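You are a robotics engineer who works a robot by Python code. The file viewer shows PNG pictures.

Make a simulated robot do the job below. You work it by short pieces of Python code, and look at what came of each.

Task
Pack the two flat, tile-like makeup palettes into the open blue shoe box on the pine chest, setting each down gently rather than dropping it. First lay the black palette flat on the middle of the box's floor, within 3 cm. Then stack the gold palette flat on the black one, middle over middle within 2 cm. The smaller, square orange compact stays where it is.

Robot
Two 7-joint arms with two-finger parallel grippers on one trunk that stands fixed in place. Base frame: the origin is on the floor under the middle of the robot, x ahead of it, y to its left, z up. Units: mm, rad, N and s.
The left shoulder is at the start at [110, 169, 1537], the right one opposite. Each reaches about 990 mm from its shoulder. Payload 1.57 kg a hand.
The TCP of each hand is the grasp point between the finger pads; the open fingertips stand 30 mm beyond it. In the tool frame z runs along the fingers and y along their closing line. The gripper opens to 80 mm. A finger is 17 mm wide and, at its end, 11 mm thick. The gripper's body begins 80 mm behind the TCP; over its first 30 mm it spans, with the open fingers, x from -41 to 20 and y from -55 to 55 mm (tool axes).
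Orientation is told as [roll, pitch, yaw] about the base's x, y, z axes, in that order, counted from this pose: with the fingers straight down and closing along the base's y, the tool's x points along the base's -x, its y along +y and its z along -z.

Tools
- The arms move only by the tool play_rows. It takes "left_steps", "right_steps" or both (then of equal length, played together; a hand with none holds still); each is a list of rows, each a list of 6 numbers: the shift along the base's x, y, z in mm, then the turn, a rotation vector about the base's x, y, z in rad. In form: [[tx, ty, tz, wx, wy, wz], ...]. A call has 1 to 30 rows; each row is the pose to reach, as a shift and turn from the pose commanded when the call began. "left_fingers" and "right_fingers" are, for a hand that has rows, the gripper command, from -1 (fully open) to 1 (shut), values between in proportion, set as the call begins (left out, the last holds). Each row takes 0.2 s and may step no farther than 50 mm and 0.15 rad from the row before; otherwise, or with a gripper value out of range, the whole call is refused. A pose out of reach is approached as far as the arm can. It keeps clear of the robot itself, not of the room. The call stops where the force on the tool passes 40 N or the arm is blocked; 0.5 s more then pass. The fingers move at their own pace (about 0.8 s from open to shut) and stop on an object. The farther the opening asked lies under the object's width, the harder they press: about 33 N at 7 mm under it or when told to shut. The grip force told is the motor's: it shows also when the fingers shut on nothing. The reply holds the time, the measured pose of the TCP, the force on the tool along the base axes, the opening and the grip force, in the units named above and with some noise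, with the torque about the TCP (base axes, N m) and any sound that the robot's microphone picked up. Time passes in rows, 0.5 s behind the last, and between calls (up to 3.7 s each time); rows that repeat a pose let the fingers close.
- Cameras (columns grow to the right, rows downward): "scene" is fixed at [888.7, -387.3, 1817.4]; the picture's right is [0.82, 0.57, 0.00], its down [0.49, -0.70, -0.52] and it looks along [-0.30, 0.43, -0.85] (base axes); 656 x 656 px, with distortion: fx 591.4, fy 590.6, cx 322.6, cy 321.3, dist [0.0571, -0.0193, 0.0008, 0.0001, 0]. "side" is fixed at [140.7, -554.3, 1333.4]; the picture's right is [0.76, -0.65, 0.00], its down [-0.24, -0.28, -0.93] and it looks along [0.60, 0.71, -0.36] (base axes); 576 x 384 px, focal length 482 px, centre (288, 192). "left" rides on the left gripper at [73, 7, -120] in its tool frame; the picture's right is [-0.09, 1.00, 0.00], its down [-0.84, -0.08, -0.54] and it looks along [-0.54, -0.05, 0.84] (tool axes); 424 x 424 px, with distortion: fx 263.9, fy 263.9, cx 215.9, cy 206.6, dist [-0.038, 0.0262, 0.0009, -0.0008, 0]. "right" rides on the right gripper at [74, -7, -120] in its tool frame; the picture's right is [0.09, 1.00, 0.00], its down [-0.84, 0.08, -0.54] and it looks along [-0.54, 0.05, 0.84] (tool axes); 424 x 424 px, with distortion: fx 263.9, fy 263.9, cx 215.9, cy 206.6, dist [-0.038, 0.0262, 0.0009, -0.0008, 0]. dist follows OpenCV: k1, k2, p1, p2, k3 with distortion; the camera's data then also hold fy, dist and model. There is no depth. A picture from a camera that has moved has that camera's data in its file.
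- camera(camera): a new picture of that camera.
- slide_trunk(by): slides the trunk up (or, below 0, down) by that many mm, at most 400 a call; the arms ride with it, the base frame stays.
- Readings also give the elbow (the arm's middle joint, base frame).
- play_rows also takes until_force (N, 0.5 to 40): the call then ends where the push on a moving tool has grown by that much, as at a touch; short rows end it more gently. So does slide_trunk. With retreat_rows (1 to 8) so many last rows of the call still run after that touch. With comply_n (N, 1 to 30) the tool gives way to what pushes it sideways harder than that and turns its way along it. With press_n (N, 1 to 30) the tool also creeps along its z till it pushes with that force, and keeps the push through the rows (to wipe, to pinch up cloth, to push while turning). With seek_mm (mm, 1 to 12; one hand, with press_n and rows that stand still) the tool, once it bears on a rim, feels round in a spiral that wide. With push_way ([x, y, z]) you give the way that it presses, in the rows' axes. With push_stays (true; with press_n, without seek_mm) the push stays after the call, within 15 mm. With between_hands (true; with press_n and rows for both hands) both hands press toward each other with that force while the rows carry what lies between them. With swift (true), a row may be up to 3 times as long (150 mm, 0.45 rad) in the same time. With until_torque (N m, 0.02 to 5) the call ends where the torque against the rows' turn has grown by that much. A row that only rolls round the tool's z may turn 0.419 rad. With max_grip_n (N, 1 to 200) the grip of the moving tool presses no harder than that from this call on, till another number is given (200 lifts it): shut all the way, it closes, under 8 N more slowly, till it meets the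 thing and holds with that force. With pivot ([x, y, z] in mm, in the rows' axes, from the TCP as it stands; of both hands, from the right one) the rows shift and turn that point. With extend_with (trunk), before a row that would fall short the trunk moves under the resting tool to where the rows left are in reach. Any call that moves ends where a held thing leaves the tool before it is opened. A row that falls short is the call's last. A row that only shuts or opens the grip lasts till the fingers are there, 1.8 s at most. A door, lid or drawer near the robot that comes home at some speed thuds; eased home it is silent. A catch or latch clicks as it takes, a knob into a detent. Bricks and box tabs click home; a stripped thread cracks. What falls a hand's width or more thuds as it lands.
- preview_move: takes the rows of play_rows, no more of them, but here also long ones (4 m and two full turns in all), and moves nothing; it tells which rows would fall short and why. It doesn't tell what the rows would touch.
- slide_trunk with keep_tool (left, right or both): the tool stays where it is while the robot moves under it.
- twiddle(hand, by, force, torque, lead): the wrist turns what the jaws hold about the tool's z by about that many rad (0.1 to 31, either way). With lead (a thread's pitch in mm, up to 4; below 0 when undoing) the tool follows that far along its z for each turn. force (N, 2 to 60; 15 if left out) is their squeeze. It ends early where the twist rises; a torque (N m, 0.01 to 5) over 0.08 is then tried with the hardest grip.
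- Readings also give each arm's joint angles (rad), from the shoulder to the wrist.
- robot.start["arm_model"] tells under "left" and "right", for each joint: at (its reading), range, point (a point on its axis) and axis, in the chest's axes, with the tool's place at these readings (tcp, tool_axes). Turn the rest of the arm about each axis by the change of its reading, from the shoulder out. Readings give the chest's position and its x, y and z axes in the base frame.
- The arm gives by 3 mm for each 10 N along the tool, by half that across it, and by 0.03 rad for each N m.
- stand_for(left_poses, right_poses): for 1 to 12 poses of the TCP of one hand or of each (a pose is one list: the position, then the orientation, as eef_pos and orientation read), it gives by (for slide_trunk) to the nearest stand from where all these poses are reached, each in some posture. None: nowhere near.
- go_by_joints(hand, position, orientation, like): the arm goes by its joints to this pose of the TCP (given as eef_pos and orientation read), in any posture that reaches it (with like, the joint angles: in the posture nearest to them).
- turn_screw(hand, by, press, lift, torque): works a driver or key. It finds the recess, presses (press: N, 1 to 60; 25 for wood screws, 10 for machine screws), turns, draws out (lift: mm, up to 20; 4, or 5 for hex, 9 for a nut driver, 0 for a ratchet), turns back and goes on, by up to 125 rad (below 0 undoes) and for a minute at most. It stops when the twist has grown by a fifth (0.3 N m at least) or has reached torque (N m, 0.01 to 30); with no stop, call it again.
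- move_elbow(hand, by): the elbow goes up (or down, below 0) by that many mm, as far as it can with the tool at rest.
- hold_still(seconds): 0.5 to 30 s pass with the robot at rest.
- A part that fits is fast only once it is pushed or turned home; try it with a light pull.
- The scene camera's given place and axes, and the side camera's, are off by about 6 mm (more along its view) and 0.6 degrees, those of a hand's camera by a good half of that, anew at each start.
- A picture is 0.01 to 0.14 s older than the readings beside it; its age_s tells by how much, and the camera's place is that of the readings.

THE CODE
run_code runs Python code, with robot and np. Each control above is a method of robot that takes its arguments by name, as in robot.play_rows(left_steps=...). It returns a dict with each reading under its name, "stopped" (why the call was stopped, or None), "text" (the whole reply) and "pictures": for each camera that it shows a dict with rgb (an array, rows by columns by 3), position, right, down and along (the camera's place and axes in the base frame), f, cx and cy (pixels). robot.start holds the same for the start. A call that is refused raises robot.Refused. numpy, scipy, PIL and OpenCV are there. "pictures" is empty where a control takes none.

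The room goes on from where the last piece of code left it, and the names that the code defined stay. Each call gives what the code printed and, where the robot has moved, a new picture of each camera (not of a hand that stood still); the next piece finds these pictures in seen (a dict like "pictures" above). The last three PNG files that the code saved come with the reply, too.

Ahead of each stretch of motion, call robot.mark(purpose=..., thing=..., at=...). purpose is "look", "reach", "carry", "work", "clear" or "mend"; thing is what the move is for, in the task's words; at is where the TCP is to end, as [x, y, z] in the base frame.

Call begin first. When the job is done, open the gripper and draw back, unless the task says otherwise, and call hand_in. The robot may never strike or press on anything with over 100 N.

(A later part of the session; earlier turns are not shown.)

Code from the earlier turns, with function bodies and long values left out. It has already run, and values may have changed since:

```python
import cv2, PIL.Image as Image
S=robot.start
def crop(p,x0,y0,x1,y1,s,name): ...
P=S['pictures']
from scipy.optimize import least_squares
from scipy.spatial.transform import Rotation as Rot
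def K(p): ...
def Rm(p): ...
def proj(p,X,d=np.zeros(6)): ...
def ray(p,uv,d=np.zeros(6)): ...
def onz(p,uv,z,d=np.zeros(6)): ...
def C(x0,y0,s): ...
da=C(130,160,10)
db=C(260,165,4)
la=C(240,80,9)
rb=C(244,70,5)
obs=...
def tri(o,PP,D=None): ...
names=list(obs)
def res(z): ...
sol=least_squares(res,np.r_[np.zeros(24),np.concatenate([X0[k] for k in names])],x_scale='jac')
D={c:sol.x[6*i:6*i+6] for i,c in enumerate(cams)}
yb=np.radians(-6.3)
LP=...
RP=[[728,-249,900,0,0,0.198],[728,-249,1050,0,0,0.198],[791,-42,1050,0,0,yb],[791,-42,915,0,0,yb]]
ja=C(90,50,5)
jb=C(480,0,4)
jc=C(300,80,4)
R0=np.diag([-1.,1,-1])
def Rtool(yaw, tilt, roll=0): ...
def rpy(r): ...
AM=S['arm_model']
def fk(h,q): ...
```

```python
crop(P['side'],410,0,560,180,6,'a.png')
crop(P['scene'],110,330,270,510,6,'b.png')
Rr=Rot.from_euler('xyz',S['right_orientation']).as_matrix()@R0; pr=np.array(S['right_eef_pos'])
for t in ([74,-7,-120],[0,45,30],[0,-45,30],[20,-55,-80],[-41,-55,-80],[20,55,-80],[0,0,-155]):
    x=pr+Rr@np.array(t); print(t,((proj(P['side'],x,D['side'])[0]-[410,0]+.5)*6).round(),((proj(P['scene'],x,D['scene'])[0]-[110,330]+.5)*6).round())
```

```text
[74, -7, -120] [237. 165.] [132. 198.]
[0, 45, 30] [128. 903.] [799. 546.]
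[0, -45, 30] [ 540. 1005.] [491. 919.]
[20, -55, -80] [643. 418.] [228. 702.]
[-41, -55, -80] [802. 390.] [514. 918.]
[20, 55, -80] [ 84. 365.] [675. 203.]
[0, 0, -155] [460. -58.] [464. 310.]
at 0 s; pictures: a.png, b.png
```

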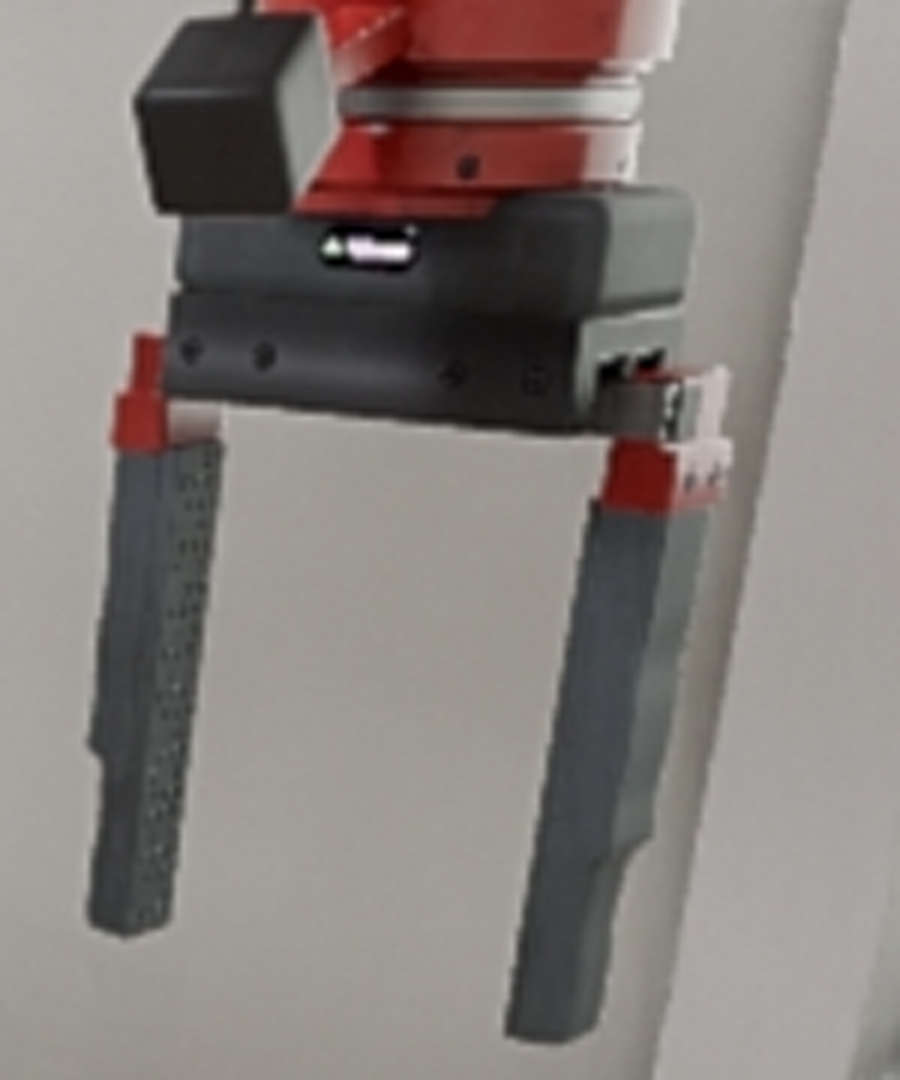

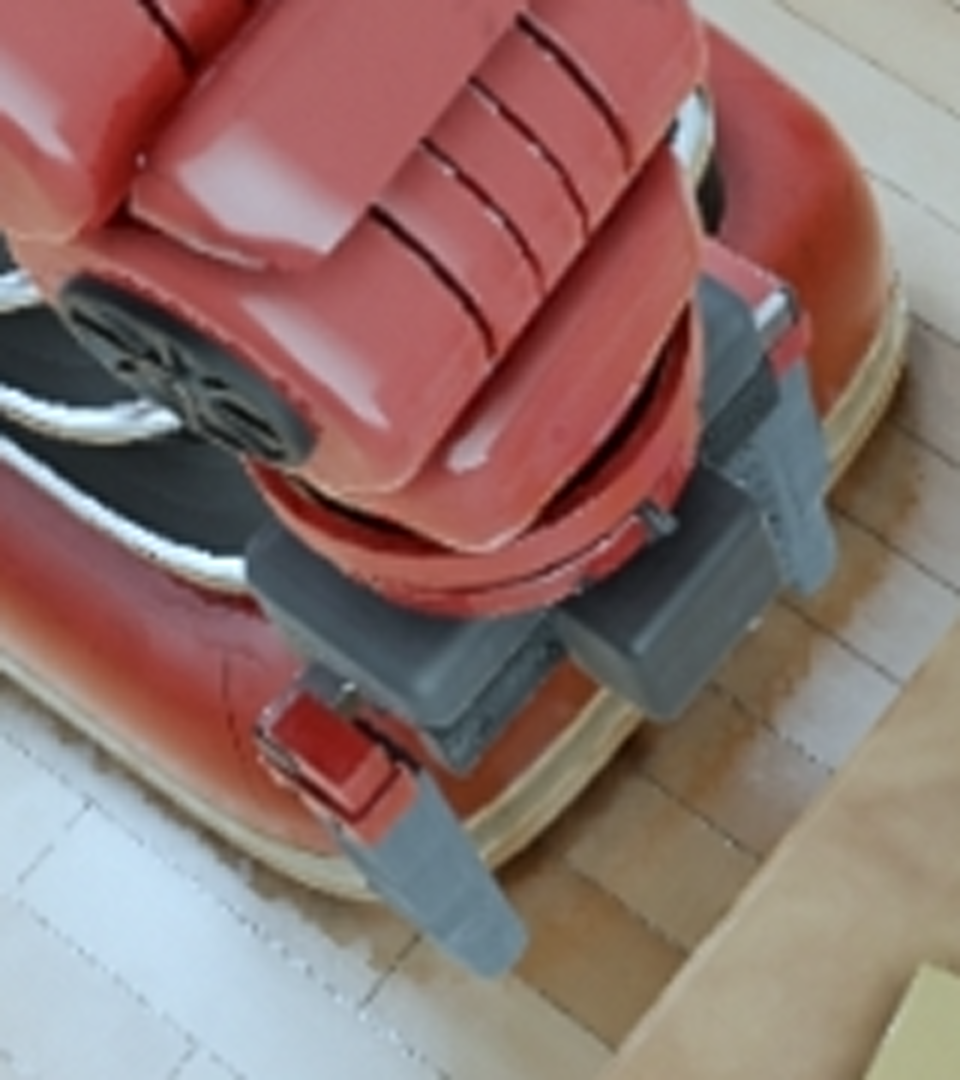

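```python
CH=np.array(S['chest position']); CA=np.array(S['chest axes'])
def ik(h,p,r,dz,q0=None,w=0.02):
    m=AM[h]; lo,hi=np.array(m['range']).T
    q0=np.clip(np.array(m['at']) if q0 is None else q0,lo+1e-4,hi-1e-4)
    pc=CA@(np.array(p)-CH-[0,0,dz]); Rc=CA@r.as_matrix()@R0
    def f(q):
        a,b,_=fk(h,q); return np.r_[a-pc,200*Rot.from_matrix(b@Rc.T).as_rotvec(),w*(q-q0)*[1,3,2,4,1,3,1]]
    s=least_squares(f,q0,bounds=(lo,hi)); return s.x,np.linalg.norm(s.fun[:6])
def zax(r): return r.apply([0,0,-1.])
FL=Rot.from_euler('z',-np.pi+1e-9)
def margin(h,p,r,dz,q0):
    sh=np.array([109,169 if h=='left' else -169,0]); u=np.array(p)-215*zax(r)-sh; u[2]=0;u/=np.linalg.norm(u)
    q,e=ik(h,p,r,dz,q0); q2,e2=ik(h,np.array(p)+120*u,r,dz,q)
    m=-1
    qq=q
    for d in range(0,100,8):
        qq,e3=ik(h,np.array(p)+d*u,r,dz,qq)
        if e3>1: break
        m=d
    return q,e,m
for dz in (-250,-300,-350):
  print('dz',dz)
  for tl in (30,35):
    for name,h,p,yaw,fl,q7 in [('K','left',[695,505,873],np.pi/2,1,-1.8),('Kup','left',[695,480,930],np.pi/2,1,-1.8),('Kbox','left',[791,-42,876],yb,1,-2.7),('Kboxup','left',[791,-42,1015],yb,1,-2.7)]:
        r=Rtool(yaw,np.radians(tl))*FL
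        q0=np.array([1.0,.4,-.3,.1,0,-.4,q7])
        q,e,m=margin(h,np.array(p)-30*zax(r),r,dz,q0); print(tl,name,q,round(e,1),m)
  for tl in (25,):
    for name,h,p,yaw in [('G','right',[738,-247,873],0.198),('Gbox','right',[801,-43,892],yb),('Gboxup','right',[801,-43,1015],yb)]:
        r=Rtool(yaw,np.radians(tl))
        q,e,m=margin(h,np.array(p)-30*zax(r),r,dz,None); print(tl,name,q,round(e,1),m)
crop(P['side'],130,0,210,70,10,'a.png')
crop(P['scene'],420,0,520,120,8,'b.png')
```

```text
dz -250
30 K [ 0.486  0.462 -0.123  0.126 -0.555 -0.569 -1.953] 5.4 -1
30 Kup [ 0.571  0.517 -0.214  0.089 -0.541 -0.596 -1.865] 0.0 0
30 Kbox [ 0.198  0.476 -0.393  0.094 -0.328 -0.456 -2.704] 0.0 24
30 Kboxup [ 0.174  0.58  -0.349  0.106 -0.104 -0.549 -2.742] 0.0 16
35 K [ 0.456  0.455 -0.13   0.119 -0.651 -0.556 -1.904] 3.1 -1
35 Kup [ 0.604  0.517 -0.268  0.066 -0.628 -0.577 -1.771] 0.0 8
35 Kbox [ 0.308  0.464 -0.49   0.081 -0.458 -0.419 -2.606] 0.0 40
35 Kboxup [ 0.321  0.583 -0.464  0.1   -0.151 -0.514 -2.649] 0.0 40
25 G [ 1.104  0.479 -0.627  0.083 -0.096 -0.474 -0.086] 0.0 72
25 Gbox [ 0.185  0.484 -0.294  0.133 -0.269 -0.537  0.432] 0.0 8
25 Gboxup [-0.072  0.564 -0.091  0.141 -0.136 -0.613  0.304] 1.1 -1
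dz -300
30 K [ 0.491  0.495 -0.126  0.126 -0.544 -0.6   -1.992] 3.3 -1
30 Kup [ 0.519  0.541 -0.174  0.106 -0.529 -0.633 -1.953] 0.0 0
30 Kbox [ 0.224  0.516 -0.406  0.095 -0.249 -0.487 -2.7  ] 0.0 24
30 Kboxup [ 0.062  0.605 -0.258  0.118 -0.059 -0.587 -2.806] 0.0 8
35 K [ 0.461  0.488 -0.134  0.119 -0.639 -0.587 -1.951] 0.2 0
35 Kup [ 0.592  0.55  -0.255  0.072 -0.591 -0.607 -1.834] 0.0 0
35 Kbox [ 0.338  0.509 -0.504  0.084 -0.349 -0.452 -2.61 ] 0.0 40
35 Kboxup [ 0.258  0.617 -0.402  0.108 -0.065 -0.548 -2.692] 0.0 24
25 G [ 1.121  0.518 -0.628  0.11   0.012 -0.524 -0.063] 0.0 72
25 Gbox [ 0.173  0.52  -0.278  0.134 -0.209 -0.569  0.423] 0.0 8
25 Gboxup [-0.068  0.594 -0.09   0.142 -0.119 -0.632  0.296] 9.7 -1
dz -350
30 K [ 0.496  0.527 -0.129  0.126 -0.534 -0.627 -2.031] 4.4 -1
30 Kup [ 0.465  0.564 -0.133  0.125 -0.534 -0.665 -2.044] 4.3 -1
30 Kbox [ 0.213  0.554 -0.387  0.1   -0.163 -0.521 -2.716] 0.0 24
30 Kboxup [-0.183  0.616 -0.083  0.145 -0.081 -0.632 -2.943] 4.1 -1
35 K [ 0.466  0.52  -0.137  0.119 -0.627 -0.614 -1.998] 0.5 0
35 Kup [ 0.435  0.557 -0.142  0.118 -0.627 -0.652 -2.02 ] 0.1 0
35 Kbox [ 0.341  0.553 -0.492  0.093 -0.234 -0.487 -2.628] 0.0 40
35 Kboxup [ 0.129  0.64  -0.299  0.116 -0.026 -0.585 -2.766] 0.0 16
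25 G [ 1.106  0.556 -0.601  0.138  0.126 -0.573 -0.038] 0.0 72
25 Gbox [ 0.066  0.552 -0.193  0.138 -0.151 -0.6    0.371] 0.0 0
25 Gboxup [-0.064  0.622 -0.088  0.142 -0.103 -0.647  0.288] 21.0 -1
at 0 s; pictures: a.png, b.png
```

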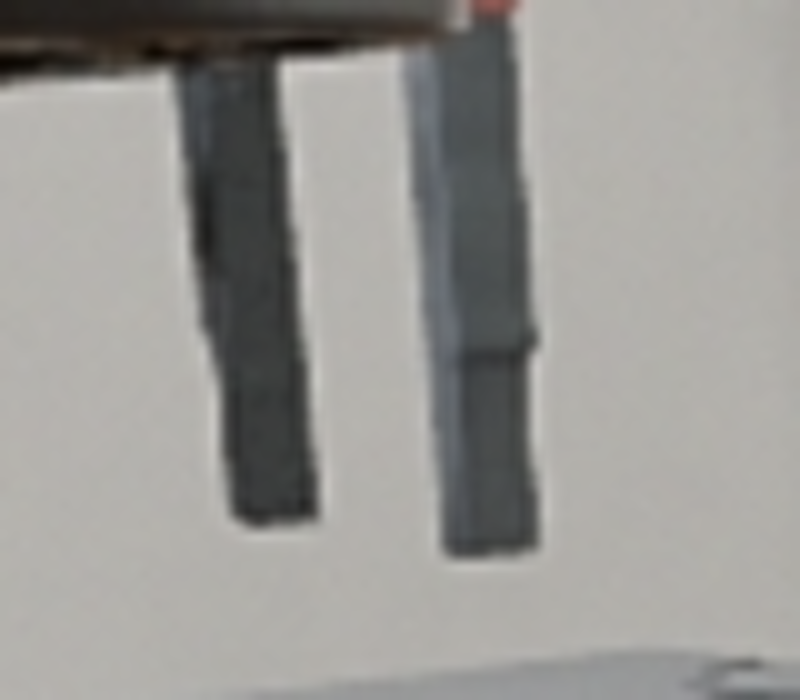

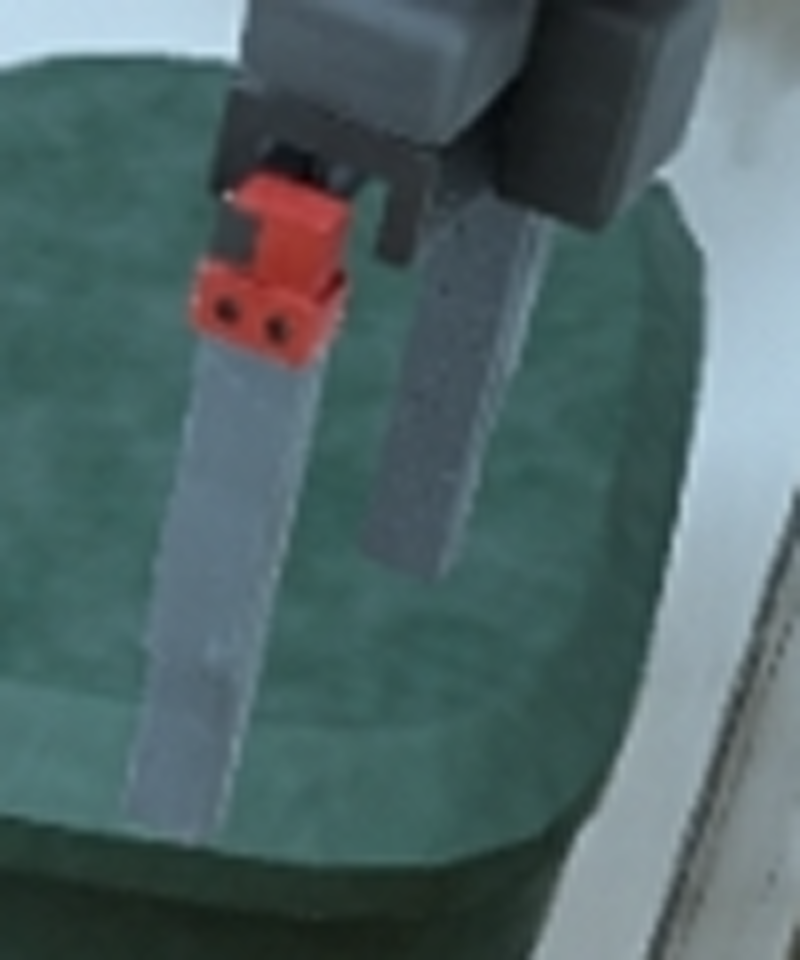

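```python
def toolpt(s,h,t): return np.array(s[h+'_eef_pos'])+Rot.from_euler('xyz',s[h+'_orientation']).as_matrix()@R0@np.array(t,float)
e1=C(410,0,6);e2=C(130,0,10);e3=C(420,0,8)
LM=[('side','right',[8.5,-40,30],e1(505,1033)),('side','right',[-8.5,40,30],e1(170,925)),('side','right',[8.5,40,30],e1(128,938)),
('side','left',[-8.5,40,30],e2(319,520)),('side','left',[8.5,-40,30],e2(444,555)),('scene','left',[8.5,40,30],e3(358,558)),('scene','left',[-8.5,40,30],e3(440,584)),
('right','right',[8.5,40,30],rb(200,521)),('left','left',[8.5,40,30],la(338,660))]
for c,h,t,uv in LM: print(c,h,t,proj(P[c],toolpt(S,h,t),D[c])[0]-uv,proj(P[c],toolpt(S,h,t))[0]-uv)
crop(P['right'],110,145,330,225,5,'a.png')
crop(P['left'],110,135,330,215,5,'b.png')
for c,y0 in(('right',145),('left',135)):
    for t in ([8.5,-40,30],[-8.5,-40,30],[8.5,40,30],[-8.5,40,30]): print(c,t,(proj(P[c],toolpt(S,c,t))[0]-[110,y0]+.5)*5)
```

```text
side right [8.5, -40, 30] [-2.244 -4.323] [-3.525 -0.343]
side right [-8.5, 40, 30] [ 0.164 -4.17 ] [-0.151 -0.612]
side right [8.5, 40, 30] [-0.658 -3.841] [-0.943 -0.285]
side left [-8.5, 40, 30] [ 0.606 -1.796] [3.598 0.093]
side left [8.5, -40, 30] [-0.612 -2.039] [2.307 0.064]
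scene left [8.5, 40, 30] [ 1.587 -3.677] [ 2.302 -2.433]
scene left [-8.5, 40, 30] [ 1.277 -2.939] [ 2.02  -1.699]
right right [8.5, 40, 30] [0.846 2.86 ] [-2.869 -1.404]
left left [8.5, 40, 30] [4.687 1.765] [5.703 1.635]
right [8.5, -40, 30] [205.966  83.449]
right [-8.5, -40, 30] [211.153 206.735]
right [8.5, 40, 30] [856.155 139.482]
right [-8.5, 40, 30] [827.149 256.929]
left [8.5, -40, 30] [211.442 156.145]
left [-8.5, -40, 30] [240.398 276.364]
left [8.5, 40, 30] [866.571 100.12 ]
left [-8.5, 40, 30] [861.024 226.186]
at 0 s; pictures: a.png, b.png
```

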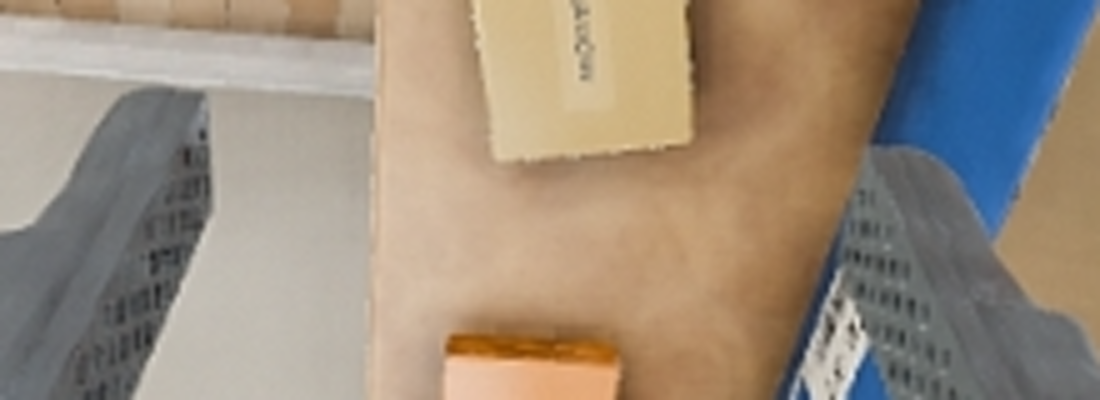

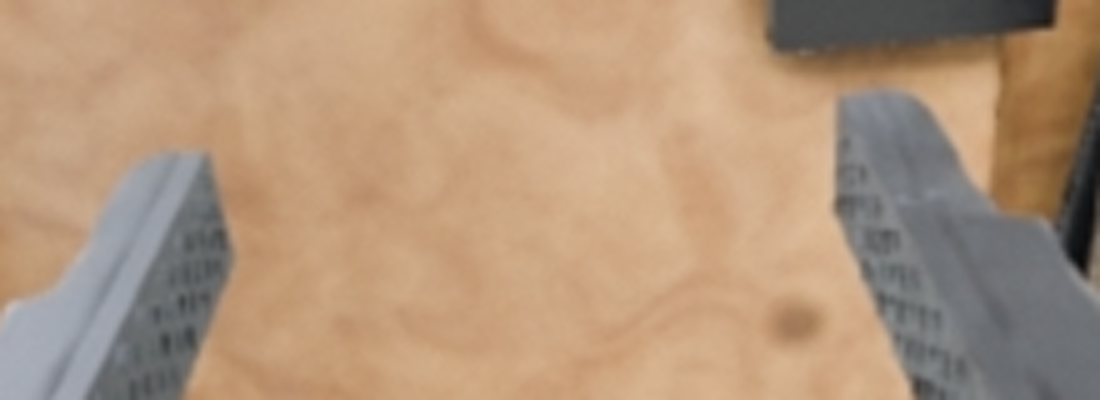

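```python
f1=C(110,145,5); f2=C(110,135,5)
LM=LM[:7]+[('right','right',[8.5,-40,30],f1(207,92)),('right','right',[-8.5,-40,30],f1(214,210)),('right','right',[8.5,40,30],f1(869,145)),('right','right',[-8.5,40,30],f1(838,258)),
('left','left',[8.5,-40,30],f2(208,150)),('left','left',[-8.5,-40,30],f2(235,262)),('left','left',[8.5,40,30],f2(838,93)),('left','left',[-8.5,40,30],f2(834,210))]
cams=['scene','side','left','right']; sig={'scene':(4.5,.007),'side':(4.5,.007),'left':(2.5,.005),'right':(2.5,.005)}
def res(z):
    D={c:z[6*i:6*i+6] for i,c in enumerate(cams)}; X=z[24:].reshape(-1,3); r=[]
    for c in cams: r+=list(D[c][:3]/sig[c][0])+list(D[c][3:]/sig[c][1])
    for k,x in zip(names,X):
        for c,uv in obs[k].items(): r+=list((proj(P[c],x,D[c])[0]-uv)/0.5)
    for c,h,t,uv in LM: r+=list((proj(P[c],toolpt(S,h,t),D[c])[0]-uv)/0.8)
    Xd=dict(zip(names,X))
    for g in 'KGOBb':
        zs=np.array([Xd[k][2] for k in names if k[0]==g]); r+=list((zs-zs.mean())/0.5)
    return np.array(r)
sol=least_squares(res,sol.x,x_scale='jac')
D={c:sol.x[6*i:6*i+6] for i,c in enumerate(cams)}; X=dict(zip(names,sol.x[24:].reshape(-1,3)))
print(sol.cost)
for c in cams: print(c,D[c][:3],np.degrees(D[c][3:]).round(2).tolist())
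for k in names: print(k,X[k].round(1))
for g in 'KGOB':
    q=[X[g+s] for s in('nl','fl','fr','nr')]
    print(g,np.mean(q,0),np.array([np.linalg.norm(q[i]-q[(i+1)%4]) for i in range(4)]),np.array([np.degrees(np.arctan2(*(q[(i+1)%4]-q[i])[1::-1])) for i in range(4)]))
for c,h,t,uv in LM: print(c,h,t,proj(P[c],toolpt(S,h,t),D[c])[0]-uv)
# heights of bottoms
def zat(c,uv,xy):
    o,v=ray(P[c],uv,D[c]); t=((np.array(xy[:2])-o[:2])@v[:2])/(v[:2]@v[:2]); return o+t*v
print(zat('side',da(540,445),X['Knr']),zat('side',db(806,772),X['Gnr']),zat('side',db(1041,548),X['Onr']))
# camera housing fit
up=np.array([.837,-.076,.541]); al=np.array([-.539,.049,.841]); rt=np.array([.091,.996,0])
hp=[(e1(158,212),(1,1,0)),(e1(295,212),(-1,1,0)),(e1(133,100),(1,1,1)),(e1(276,96),(-1,1,1)),(e1(180,14),(1,-1,1)),(e1(322,14),(-1,-1,1)),(e1(340,118),(-1,-1,0))]
def hc(z,s): return np.array([74,-7,-120])+s[0]*z[0]*rt+s[1]*z[0]*up+(z[1]-s[2]*z[2])*al
hs=least_squares(lambda z:np.concatenate([proj(P['side'],toolpt(S,'right',hc(z,s)),D['side'])[0]-uv for uv,s in hp]),[12,0,22]); print(hs.x,hs.fun)
for uv,s in hp: print(hc(hs.x,s))
```

```text
33.97511897593274
scene [4.305 1.82  4.299] [-0.04, -0.07, 0.17]
side [ 5.64   7.152 -2.522] [0.17, 0.12, -0.23]
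left [-1.765  1.991  6.569] [0.0, -0.1, 0.05]
right [ 0.433 -1.242 -1.38 ] [0.2, 0.13, -0.11]
Knl [662.2 563.3 887.1]
Kfl [729.8 564.3 887.1]
Kfr [729.2 452.3 887.2]
Knr [662.2 451.4 887.1]
Gnl [ 667.1 -223.8  885.4]
Gfl [ 778.7 -201.2  885.2]
Gfr [ 792.4 -269.1  885.4]
Gnr [ 680.2 -291.6  885.3]
Onl [ 875.1 -214.7  885.2]
Ofl [ 942.5 -215.1  885.5]
Ofr [ 942.3 -281.7  885.5]
Onr [ 875.6 -281.8  885.4]
Bnl [649.4  72.3 983.3]
Bfl [956.   37.9 983.7]
Bfr [ 935.2 -150.   983.8]
Bnr [ 629.9 -116.9  983.8]
bnr [ 628.4 -117.5  869.7]
bfr [ 936.3 -150.1  869.6]
bnl [649.1  70.3 869.3]
K [695.855 507.846 887.13 ] [ 67.615 112.033  67.003 111.883] [   0.874  -90.265 -179.245   90.047]
G [ 729.592 -246.438  885.354] [113.855  69.261 114.362  69.056] [  11.419  -78.636 -168.685  100.943]
O [ 908.855 -248.353  885.424] [67.412 66.636 66.744 67.081] [  -0.319  -90.168 -179.942   90.403]
B [792.637 -39.172 983.644] [308.508 189.095 307.059 190.23 ] [ -6.393 -96.313 173.818  84.123]
side right [8.5, -40, 30] [-1.187 -0.336]
side right [-8.5, 40, 30] [ 0.953 -0.677]
side right [8.5, 40, 30] [ 0.108 -0.274]
side left [-8.5, 40, 30] [0.707 0.241]
side left [8.5, -40, 30] [-0.516  0.14 ]
scene left [8.5, 40, 30] [ 0.128 -0.859]
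scene left [-8.5, 40, 30] [-0.225 -0.101]
right right [8.5, -40, 30] [ 0.547 -0.684]
right right [-8.5, -40, 30] [0.187 0.55 ]
right right [8.5, 40, 30] [-0.785 -0.421]
right right [-8.5, 40, 30] [-0.467  0.625]
left left [8.5, -40, 30] [ 0.087 -0.813]
left left [-8.5, -40, 30] [0.274 0.025]
left left [8.5, 40, 30] [-0.071 -0.136]
left left [-8.5, 40, 30] [-0.074  0.787]
[662.297 451.401 873.43 ] [ 680.608 -292.416  871.296] [ 875.938 -282.881  871.562]
[11.229 -3.747 20.011] [-2.766 -0.691 -3.87   0.217 -2.376 -0.25  -3.95   0.748  0.963  0.342 -0.487  0.22  -0.618  1.764]
[  86.44     3.147 -117.076]
[  84.397  -19.221 -117.076]
[  97.226    2.167 -133.906]
[  95.183  -20.202 -133.906]
[  78.429    3.873 -146.056]
[  76.385  -18.495 -146.056]
[  65.599  -17.514 -129.226]
at 0 s; pictures: none, as the robot has not moved
```

```python
from scipy.spatial.transform import Slerp
from scipy.interpolate import PchipInterpolator
Kc=np.array([695.9,507.8]); Gc=np.array([729.6,-246.4]); Bc=np.array([792.6,-39.2]); yb=np.radians(-6.2); yg=np.radians(11.3)
TK=np.radians(35); yk=np.radians(83)
rK=Rtool(yk,TK)*FL
tipK=np.array([Kc[0],Kc[1]-1,878.5]); pK=tipK-30*zax(rK)
robot.mark(purpose='reach',thing='black palette',at=pK.tolist())
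st=robot.slide_trunk(by=-215); print(st['text'])
def pose(s,h): return np.array(s[h+'_eef_pos']),Rot.from_euler('xyz',s[h+'_orientation'])
def row(p0,r0,p,r): return np.r_[np.array(p)-p0,(r*r0.inv()).as_rotvec()].tolist()
def line(p0,r0,p1,r1,n):
    u=np.linspace(0,1,n+1)[1:]; s=0.5*u+0.5*(3*u**2-2*u**3)
    rv=(r1*r0.inv()).as_rotvec()
    return [(p0+(p1-p0)*k,Rot.from_rotvec(rv*k)*r0) for k in s]
def rows(p0,r0,path): return [row(p0,r0,p,r) for p,r in path]
p0,r0=pose(st,'left')
pre=pK-60*zax(rK)
path=line(p0,r0,pre,rK,17)+line(pre,rK,pK,rK,4)
print(robot.preview_move(left_steps=rows(p0,r0,path))['text'])
for dx in (5,10,15,20,30):
    print(dx,robot.preview_move(left_steps=rows(p0,r0,path+[(pK+[dx,0,0],rK)]))['text'])
for dz in(-215,-260,-300): print(margin('left',pK,rK,dz,np.array([1.0,.4,-.3,.1,0,-.4,-1.8])))
```

```text
clock: 3.0
left_eef_pos: [611.6, 365.0, 1056.0]
left_orientation: [-0.001, 0.002, 0.0]
left_ft_force: [0.5, -0.1, -0.3]
left_torque: [0.01, -0.03, 0.01]
left_width: 79.8
left_grip_force: 0.1
left_joint angles: [1.262, 0.648, -0.55, 0.08, 0.374, -0.677, -0.019]
left_elbow: [416.1, 361.6, 1280.9]
right_eef_pos: [659.0, -269.2, 971.0]
right_orientation: [0.0, 0.003, -0.002]
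right_ft_force: [0.7, 0.0, 0.4]
right_torque: [0.01, -0.02, 0.01]
right_width: 80.0
right_grip_force: 0.1
right_joint angles: [0.988, 0.543, -0.536, 0.091, 0.054, -0.653, 0.106]
right_elbow: [463.0, -287.6, 1207.2]
trunk travel left (down, up): [-636.0, 254.0]
chest position: [3.4, -0.5, 1239.4]
chest axes: [[1.0, 0.0, -0.003], [0.0, 1.0, -0.0003], [0.003, 0.0003, 1.0]]
every row is in reach
5 every row is in reach
10 every row is in reach
15 every row is in reach
20 every row is in reach
30 left hand would fall short: row 22 (row 22: the arm can't take that pose from this posture; short by 8.0 mm and 0.0 rad; the last pose is in reach with the trunk moved by -50.0 mm; with extend_with the robot looks for a place from which the rows are in reach)
(array([ 0.625,  0.453, -0.247,  0.073, -0.687, -0.501, -1.855]), np.float64(3.8076662562448094e-06), 0)
(array([ 0.706,  0.494, -0.306,  0.052, -0.645, -0.518, -1.833]), np.float64(2.1906122334983887e-06), 8)
(array([ 0.734,  0.527, -0.323,  0.048, -0.591, -0.539, -1.855]), np.float64(2.0240113195913346e-06), 16)
at 3 s; pictures: scene, right, left, side
```

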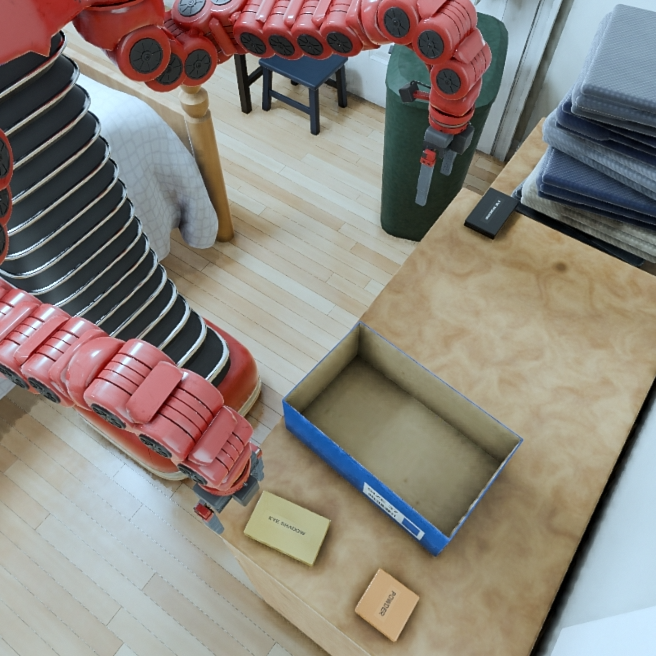

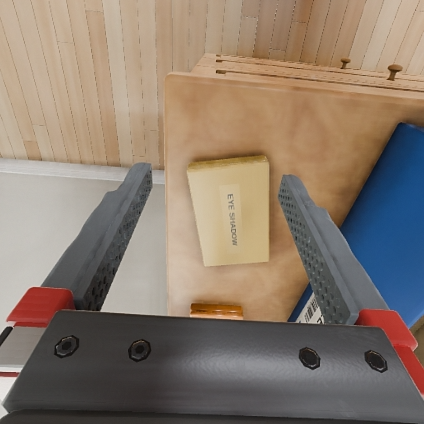

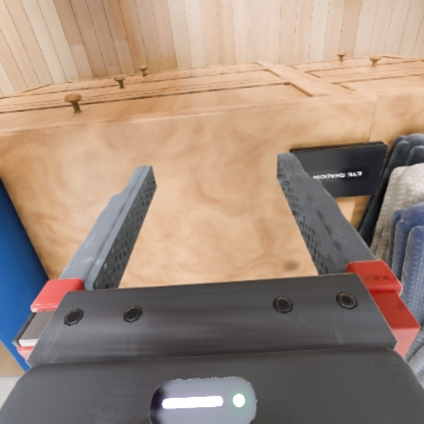

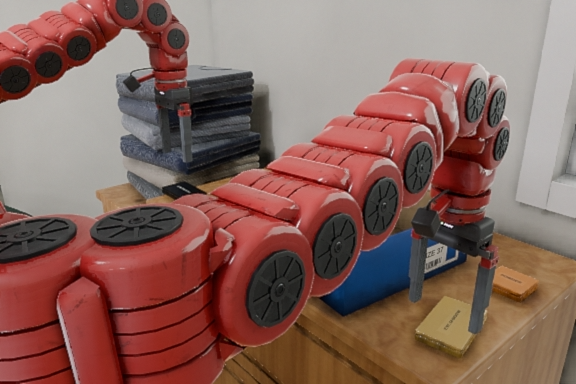

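```python
S1=st; P1=dict(seen)
def Dh(c,p):
    if c in('scene','side'): return D[c]
    M=Rm(p).T@Rm(P[c]); return np.r_[M@D[c][:3],M@D[c][3:]]
def overlay(p,c,polys,box,s,name):
    x0,y0,x1,y1=box
    im=cv2.resize(p['rgb'][y0:y1,x0:x1],None,fx=s,fy=s,interpolation=cv2.INTER_CUBIC).copy()
    for poly in polys:
        for u in (proj(p,np.array(poly),Dh(c,p))-[x0,y0]+.5)*s-.5: cv2.circle(im,tuple(int(round(a)) for a in u),3,(255,0,255),-1)
    Image.fromarray(im).save(name)
Q=lambda g:[X[g+s] for s in('nl','fl','fr','nr')]
overlay(P1['left'],'left',[Q('K')],(260,120,424,220),6,'a.png')
overlay(P1['right'],'right',[Q('G')],(160,140,300,280),6,'b.png')
yk=np.radians(86); rK=Rtool(yk,TK)*FL; pK=tipK-30*zax(rK); pre=pK-60*zax(rK)
def spline(keys,fl,vmax=42,wmax=0.13):
    # keys: tip x,y,z,yaw,tilt -> list of TCP poses, evenly paced with soft ends
    keys=np.array(keys,float); d=np.diff(keys,axis=0)
    L=np.r_[0,np.cumsum(np.maximum(np.linalg.norm(d[:,:3],axis=1)/vmax,np.linalg.norm(d[:,3:],axis=1)/wmax))]
    f=PchipInterpolator(L,keys); t=np.linspace(0,L[-1],400)
    def ps(k):
        r=Rtool(k[3],k[4])*(FL if fl else Rot.identity()); return k[:3]-30*zax(r),r
    a=[ps(k) for k in f(t)]
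    c=np.r_[0,np.cumsum([max(np.linalg.norm(a[i+1][0]-a[i][0])/vmax,(a[i+1][1]*a[i][1].inv()).magnitude()/wmax) for i in range(399)])]
    n=int(np.ceil(c[-1]*1.25)); u=np.linspace(0,1,n+1)[1:]; s=0.5*u+0.5*(3*u**2-2*u**3)
    return [ps(f(np.interp(k*c[-1],c,t))) for k in s]
keysK=[[*tipK,yk,TK],[692,495,925,yk,TK],[700,330,1005,np.radians(58),TK],[745,150,1028,np.radians(25),TK],[788,-15,1024,yb+0.04,TK],[*Bc,985,yb,TK],[*Bc,930,yb,TK]]
cK=spline(keysK,True); print(len(cK))
path=line(p0,r0,pre,rK,8)+[(pK,rK)]+cK[::2]+[(cK[-1][0]-[0,0,50],cK[-1][1])]
print(robot.preview_move(left_steps=rows(p0,r0,path))['text'])
q=np.array([ 0.625,  0.453, -0.247,  0.073, -0.687, -0.501, -1.855])
for p,r in cK[::2]:
    q,e=ik('left',p,r,-212,q); print(p.round(),q,round(e,1))
```

```text
21
left hand would fall short: row 18 (row 18: the arm can't take that pose from this posture; short by 53.0 mm and 4.73 rad; another posture of the arm reaches the last pose; with extend_with the robot looks for a place from which the rows are in reach)
[693. 487. 922.] [ 0.595  0.462 -0.231  0.078 -0.677 -0.522 -1.836] 0.0
[691. 465. 966.] [ 0.733  0.514 -0.355  0.034 -0.626 -0.533 -1.727] 0.0
[690. 412. 999.] [ 0.88   0.57  -0.512  0.001 -0.488 -0.528 -1.691] 0.0
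[ 690.  344. 1023.] [ 0.966  0.639 -0.628 -0.012 -0.271 -0.507 -1.747] 0.0
[ 697.  268. 1039.] [ 0.873  0.646 -0.628  0.011 -0.214 -0.53  -1.899] 17.6
[ 716.  193. 1050.] [ 0.791  0.646 -0.628  0.034 -0.169 -0.53  -2.061] 18.4
[ 736.  117. 1053.] [ 0.712  0.646 -0.628  0.038 -0.124 -0.497 -2.211] 9.3
[ 755.   48. 1052.] [ 0.615  0.623 -0.608  0.049 -0.13  -0.472 -2.386] 0.0
[ 772.  -18. 1047.] [ 0.4    0.584 -0.507  0.065 -0.164 -0.468 -2.586] 0.0
[775. -37. 996.] [ 0.319  0.534 -0.481  0.061 -0.285 -0.435 -2.598] 0.0
[775. -37. 955.] [ 0.296  0.498 -0.473  0.055 -0.377 -0.406 -2.583] 0.0
at 3 s; pictures: scene, side, a.png, b.png
```

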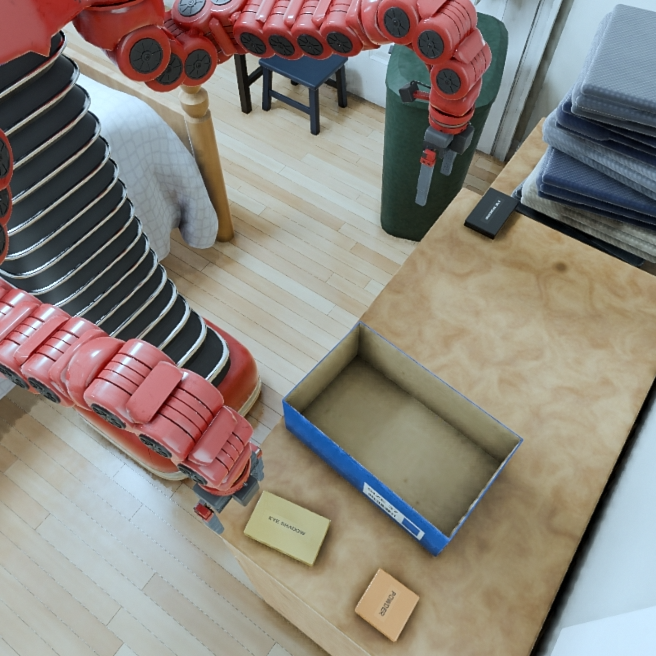

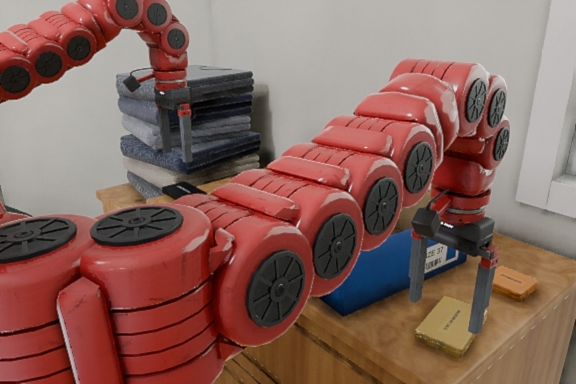

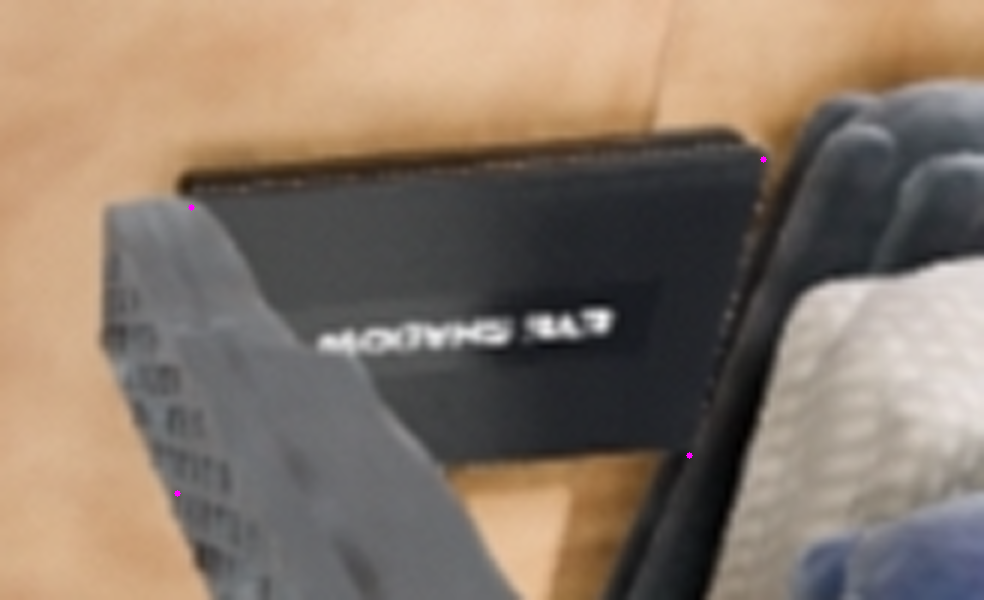

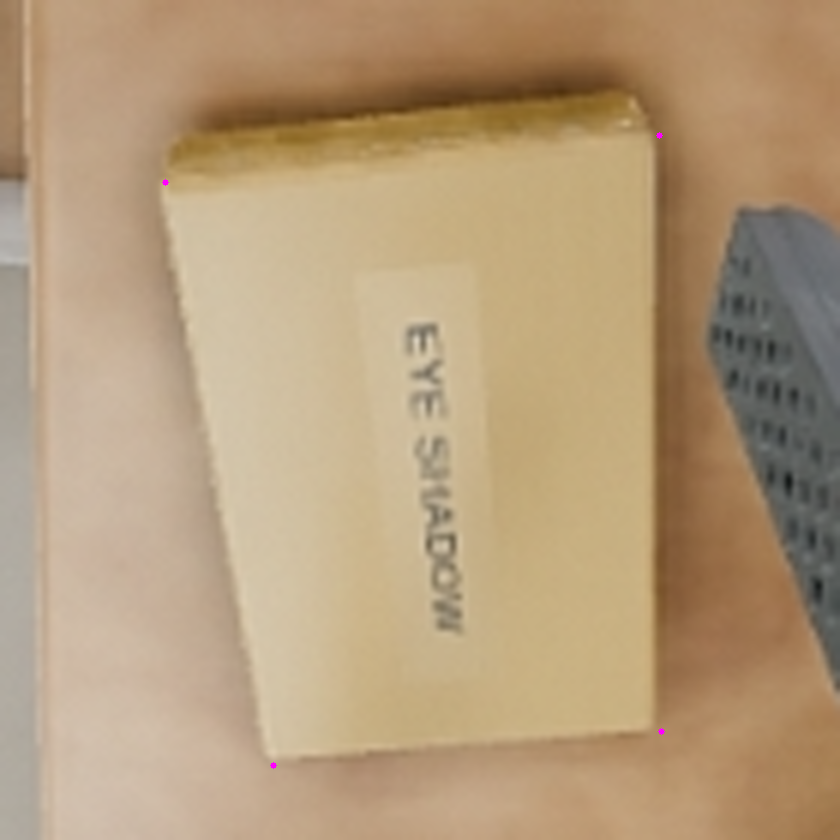

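```python
def brief(s,h): print(s['stopped'],s['clock'],{k:v for k,v in s.items() if k.startswith(h)},s['chest position'],[l for l in s['text'].split('\n') if 'sound' in l or 'hear' in l])
tipK=np.array([694.5,507,878.5]); pK=tipK-30*zax(rK); pre=pK-48*zax(rK)
robot.mark(purpose='reach',thing='black palette',at=pK.tolist())
path=line(p0,r0,pre,rK,16)
st=robot.play_rows(left_steps=rows(p0,r0,path),left_fingers=-1); brief(st,'left'); print(pre,rpy(rK))
```

```text
None 7.8 {'left_eef_pos': [691.2, 462.5, 943.7], 'left_orientation': [-0.005, 0.608, -1.641], 'left_ft_force': [0.9, 0.8, -0.3], 'left_torque': [0.0, -0.03, -0.02], 'left_width': 79.8, 'left_grip_force': 0.0, 'left_joint angles': [0.824, 0.572, -0.412, -0.035, -0.499, -0.499, -1.613], 'left_elbow': [486.2, 294.1, 1190.7], "left joints allow a turn about the tool's z of": [1.396, -5.061]} [3.8, 0.2, 1236.2] []
[691.379 462.37  942.394] [7.002075586015621e-10, 0.6108652381980155, -1.6406094956538952]
at 8 s; pictures: scene, left, side
```

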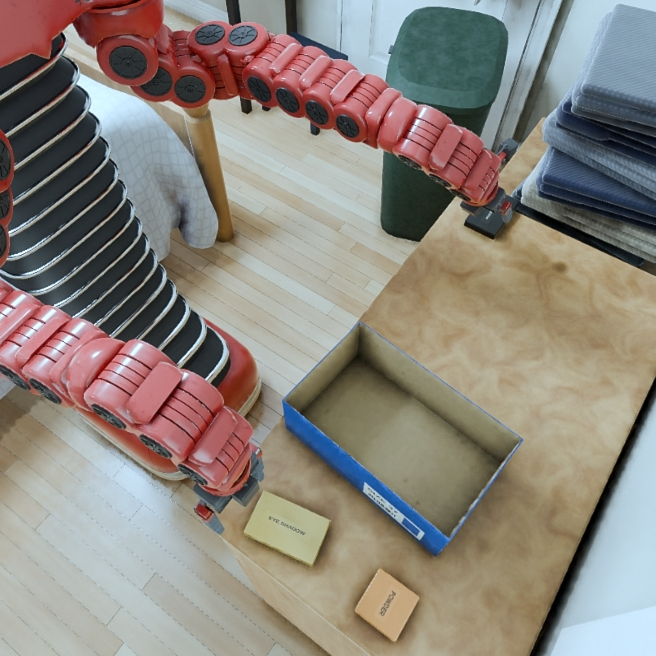

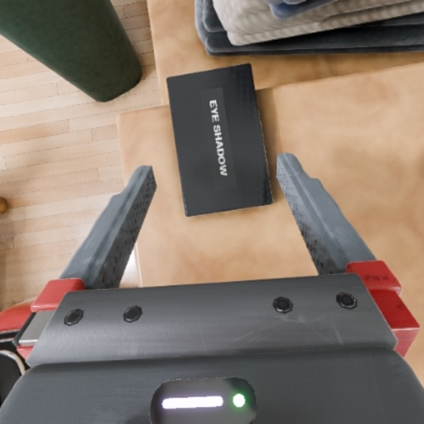

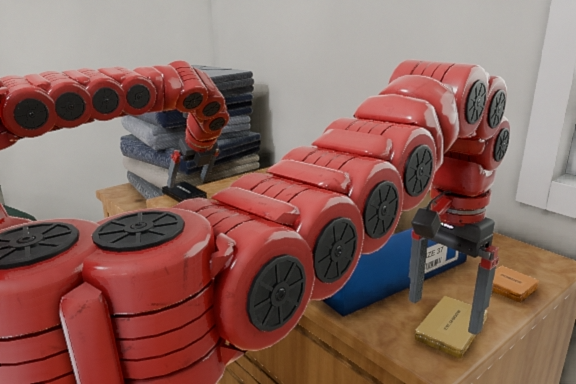

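```python
P2=dict(seen)
overlay(P2['left'],'left',[Q('K')],(145,50,295,230),6,'a.png')
```

```text
at 8 s; pictures: a.png
```

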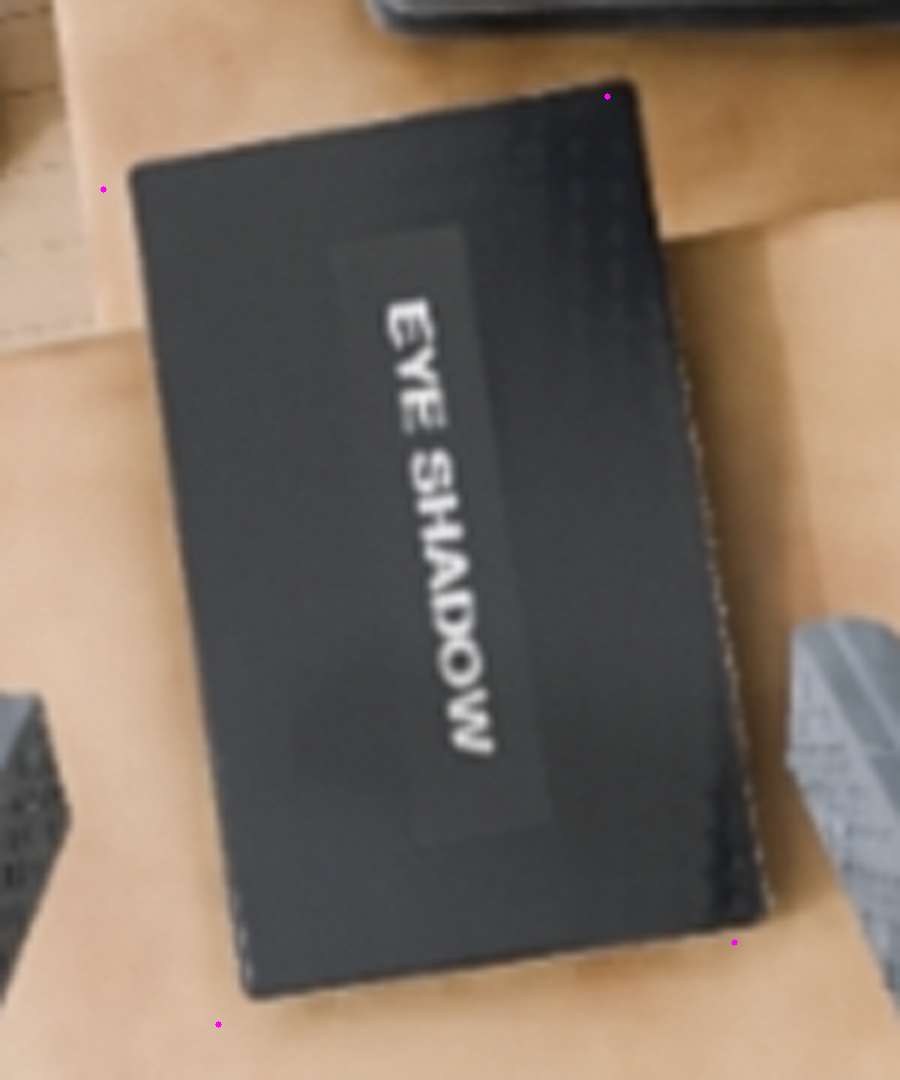

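```python
g2=C(145,50,6); g1=C(260,120,6); h1=C(160,140,6)
extra=[('Knl','left',P2['left'],g2(127,165)),('Kfl','left',P2['left'],g2(635,74)),('Kfr','left',P2['left'],g2(774,922)),('Knr','left',P2['left'],g2(243,1003)),
('Knl','left',P1['left'],g1(768,146)),('Kfl','left',P1['left'],g1(694,449)),
('Gnl','right',P1['right'],h1(656,130)),('Gfl','right',P1['right'],h1(655,729)),('Gfr','right',P1['right'],h1(268,760)),('Gnr','right',P1['right'],h1(159,184))]
def Dd(c,p,d):
    if c in('scene','side'): return d
    M=Rm(p).T@Rm(P[c]); return np.r_[M@d[:3],M@d[3:]]
def res2(z):
    r=list(res(z)); Dz={c:z[6*i:6*i+6] for i,c in enumerate(cams)}; Xd=dict(zip(names,z[24:].reshape(-1,3)))
    for k,c,p,uv in extra: r+=list((proj(p,Xd[k],Dd(c,p,Dz[c]))[0]-uv)/0.7)
    return np.array(r)
def refit():
    global sol,D,X
    sol=least_squares(res2,sol.x,x_scale='jac')
    D={c:sol.x[6*i:6*i+6] for i,c in enumerate(cams)}; X=dict(zip(names,sol.x[24:].reshape(-1,3)))
    print(sol.cost,(sol.fun[-2*len(extra):]*.7).round(1))
    for c in cams: print(c,D[c][:3],np.degrees(D[c][3:]).round(2).tolist())
    for g in 'KGOB':
        q=Q(g); print(g,np.mean(q,0),np.array([np.linalg.norm(q[i]-q[(i+1)%4]) for i in range(4)]),np.array([np.degrees(np.arctan2(*(q[(i+1)%4]-q[i])[1::-1])) for i in range(4)]))
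    print(X['bnr'],X['bfr'],X['bnl'])
    print(zat('side',da(540,445),X['Knr']),zat('side',db(806,772),X['Gnr']))
refit()
for c,h,t,uv in LM: print(c,h,t,proj(P[c],toolpt(S,h,t),D[c])[0]-uv)
```

```text
51.82913530143373 [-0.4  0.4 -0.5 -0.  -1.  -0.1  0.2  0.  -0.3  1.8 -0.5  0.7 -0.2  0.4  0.2 -0.   0.2  0.2  0.3 -0.3]
scene [-1.117  0.3    6.932] [-0.06, -0.44, -0.05]
side [ 2.841  8.016 -1.771] [0.07, 0.1, -0.42]
left [-2.273  1.177  5.994] [0.27, -0.43, -0.12]
right [ 0.34  -0.629 -1.414] [0.05, 0.09, -0.25]
K [699.545 510.377 884.231] [ 68.711 113.528  68.631 113.369] [   0.506  -90.032 -179.626   90.007]
G [ 730.275 -247.254  884.035] [114.362  69.461 114.466  69.498] [  11.147  -78.868 -168.834  101.047]
O [ 910.154 -249.692  884.23 ] [67.702 66.895 67.023 67.319] [ -0.477 -90.34  179.881  90.239]
B [793.848 -39.324 982.503] [309.578 189.911 307.81  190.848] [ -6.505 -96.544 173.668  83.987]
[ 629.248 -117.458  867.895] [ 938.229 -151.036  867.843] [650.732  71.221 867.43 ]
[665.051 453.516 870.855] [ 681.128 -293.109  869.862]
side right [8.5, -40, 30] [-1.39  -0.503]
side right [-8.5, 40, 30] [ 0.815 -0.832]
side right [8.5, 40, 30] [ 0.034 -0.436]
side left [-8.5, 40, 30] [ 0.263 -0.152]
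side left [8.5, -40, 30] [-0.847 -0.216]
scene left [8.5, 40, 30] [-0.563 -1.126]
scene left [-8.5, 40, 30] [-0.929 -0.333]
right right [8.5, -40, 30] [ 0.487 -0.636]
right right [-8.5, -40, 30] [0.201 0.573]
right right [8.5, 40, 30] [-0.793 -0.529]
right right [-8.5, 40, 30] [-0.419  0.541]
left left [8.5, -40, 30] [ 0.328 -0.907]
left left [-8.5, -40, 30] [ 0.62  -0.074]
left left [8.5, 40, 30] [ 0.45  -0.844]
left left [-8.5, 40, 30] [0.469 0.087]
at 8 s; pictures: none, as the robot has not moved
```

```python
tipK=np.array([699.9,512,876.3]); pK=tipK-30*zax(rK)
mid=pK-24*zax(rK)
path=[(mid,rK),(pK-8*zax(rK),rK),(pK,rK)]
print(robot.preview_move(left_steps=rows(pre,rK,path))['text'])
pv=robot.preview_move(left_steps=rows(pre,rK,path))['text']
if 'every row' in pv:
    st=robot.play_rows(left_steps=rows(pre,rK,path),until_force=4); brief(st,'left'); print(pK)
```

```text
every row is in reach
None 10.7 {'left_eef_pos': [698.7, 494.8, 902.7], 'left_orientation': [-0.005, 0.608, -1.643], 'left_ft_force': [0.1, 0.2, 0.1], 'left_torque': [-0.02, 0.01, 0.01], 'left_width': 79.8, 'left_grip_force': 0.2, 'left_joint angles': [0.621, 0.532, -0.237, -0.03, -0.592, -0.457, -1.695], 'left_elbow': [504.0, 304.2, 1154.9], "left joints allow a turn about the tool's z of": [1.222, -4.887]} [3.8, 0.3, 1236.2] []
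[698.7   494.835 900.875]
at 11 s; pictures: scene, left, side
```

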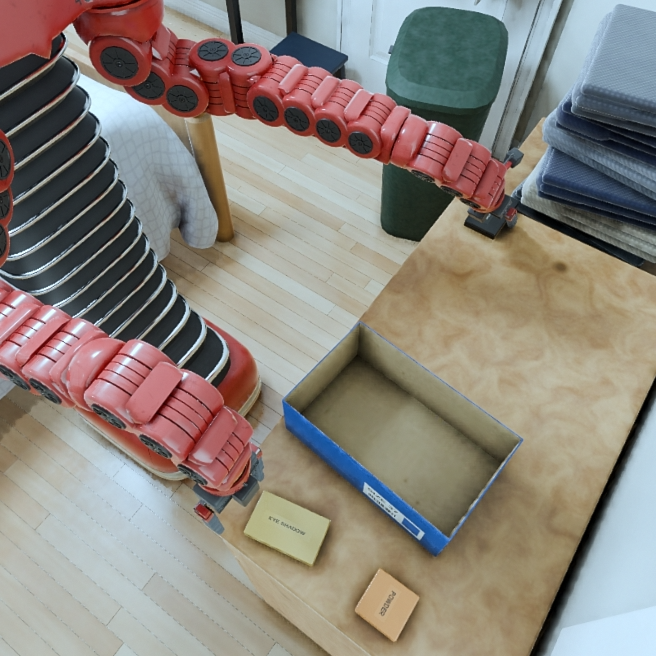

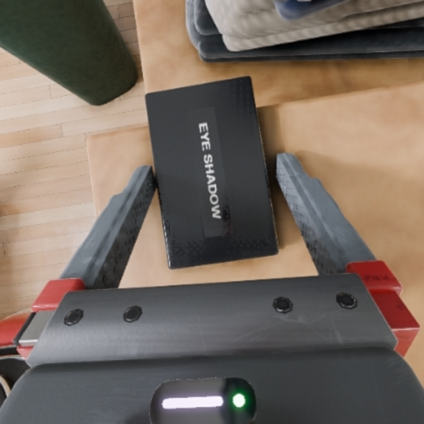

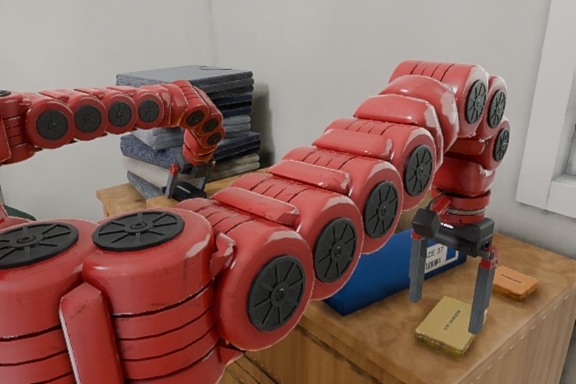

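```python
P3=dict(seen)
overlay(P3['left'],'left',[Q('K')],(125,60,315,280),5,'a.png')
st=robot.play_rows(left_steps=[[-0.5,0,-2,0,0,0]]*2,left_fingers=1,max_grip_n=20); brief(st,'left')
cmdL=(pK+[-0.5,0,-2],rK)
```

```text
None 11.5 {'left_eef_pos': [697.7, 494.7, 900.4], 'left_orientation': [-0.006, 0.608, -1.641], 'left_ft_force': [-0.2, 0.5, 2.8], 'left_torque': [0.02, -0.05, 0.03], 'left_width': 70.5, 'left_grip_force': 18.4, 'left_joint angles': [0.62, 0.532, -0.237, -0.03, -0.595, -0.456, -1.693], 'left_elbow': [505.2, 302.6, 1156.4], "left joints allow a turn about the tool's z of": [1.222, -4.887]} [3.4, -0.1, 1236.3] []
at 11 s; pictures: scene, left, side, a.png
```

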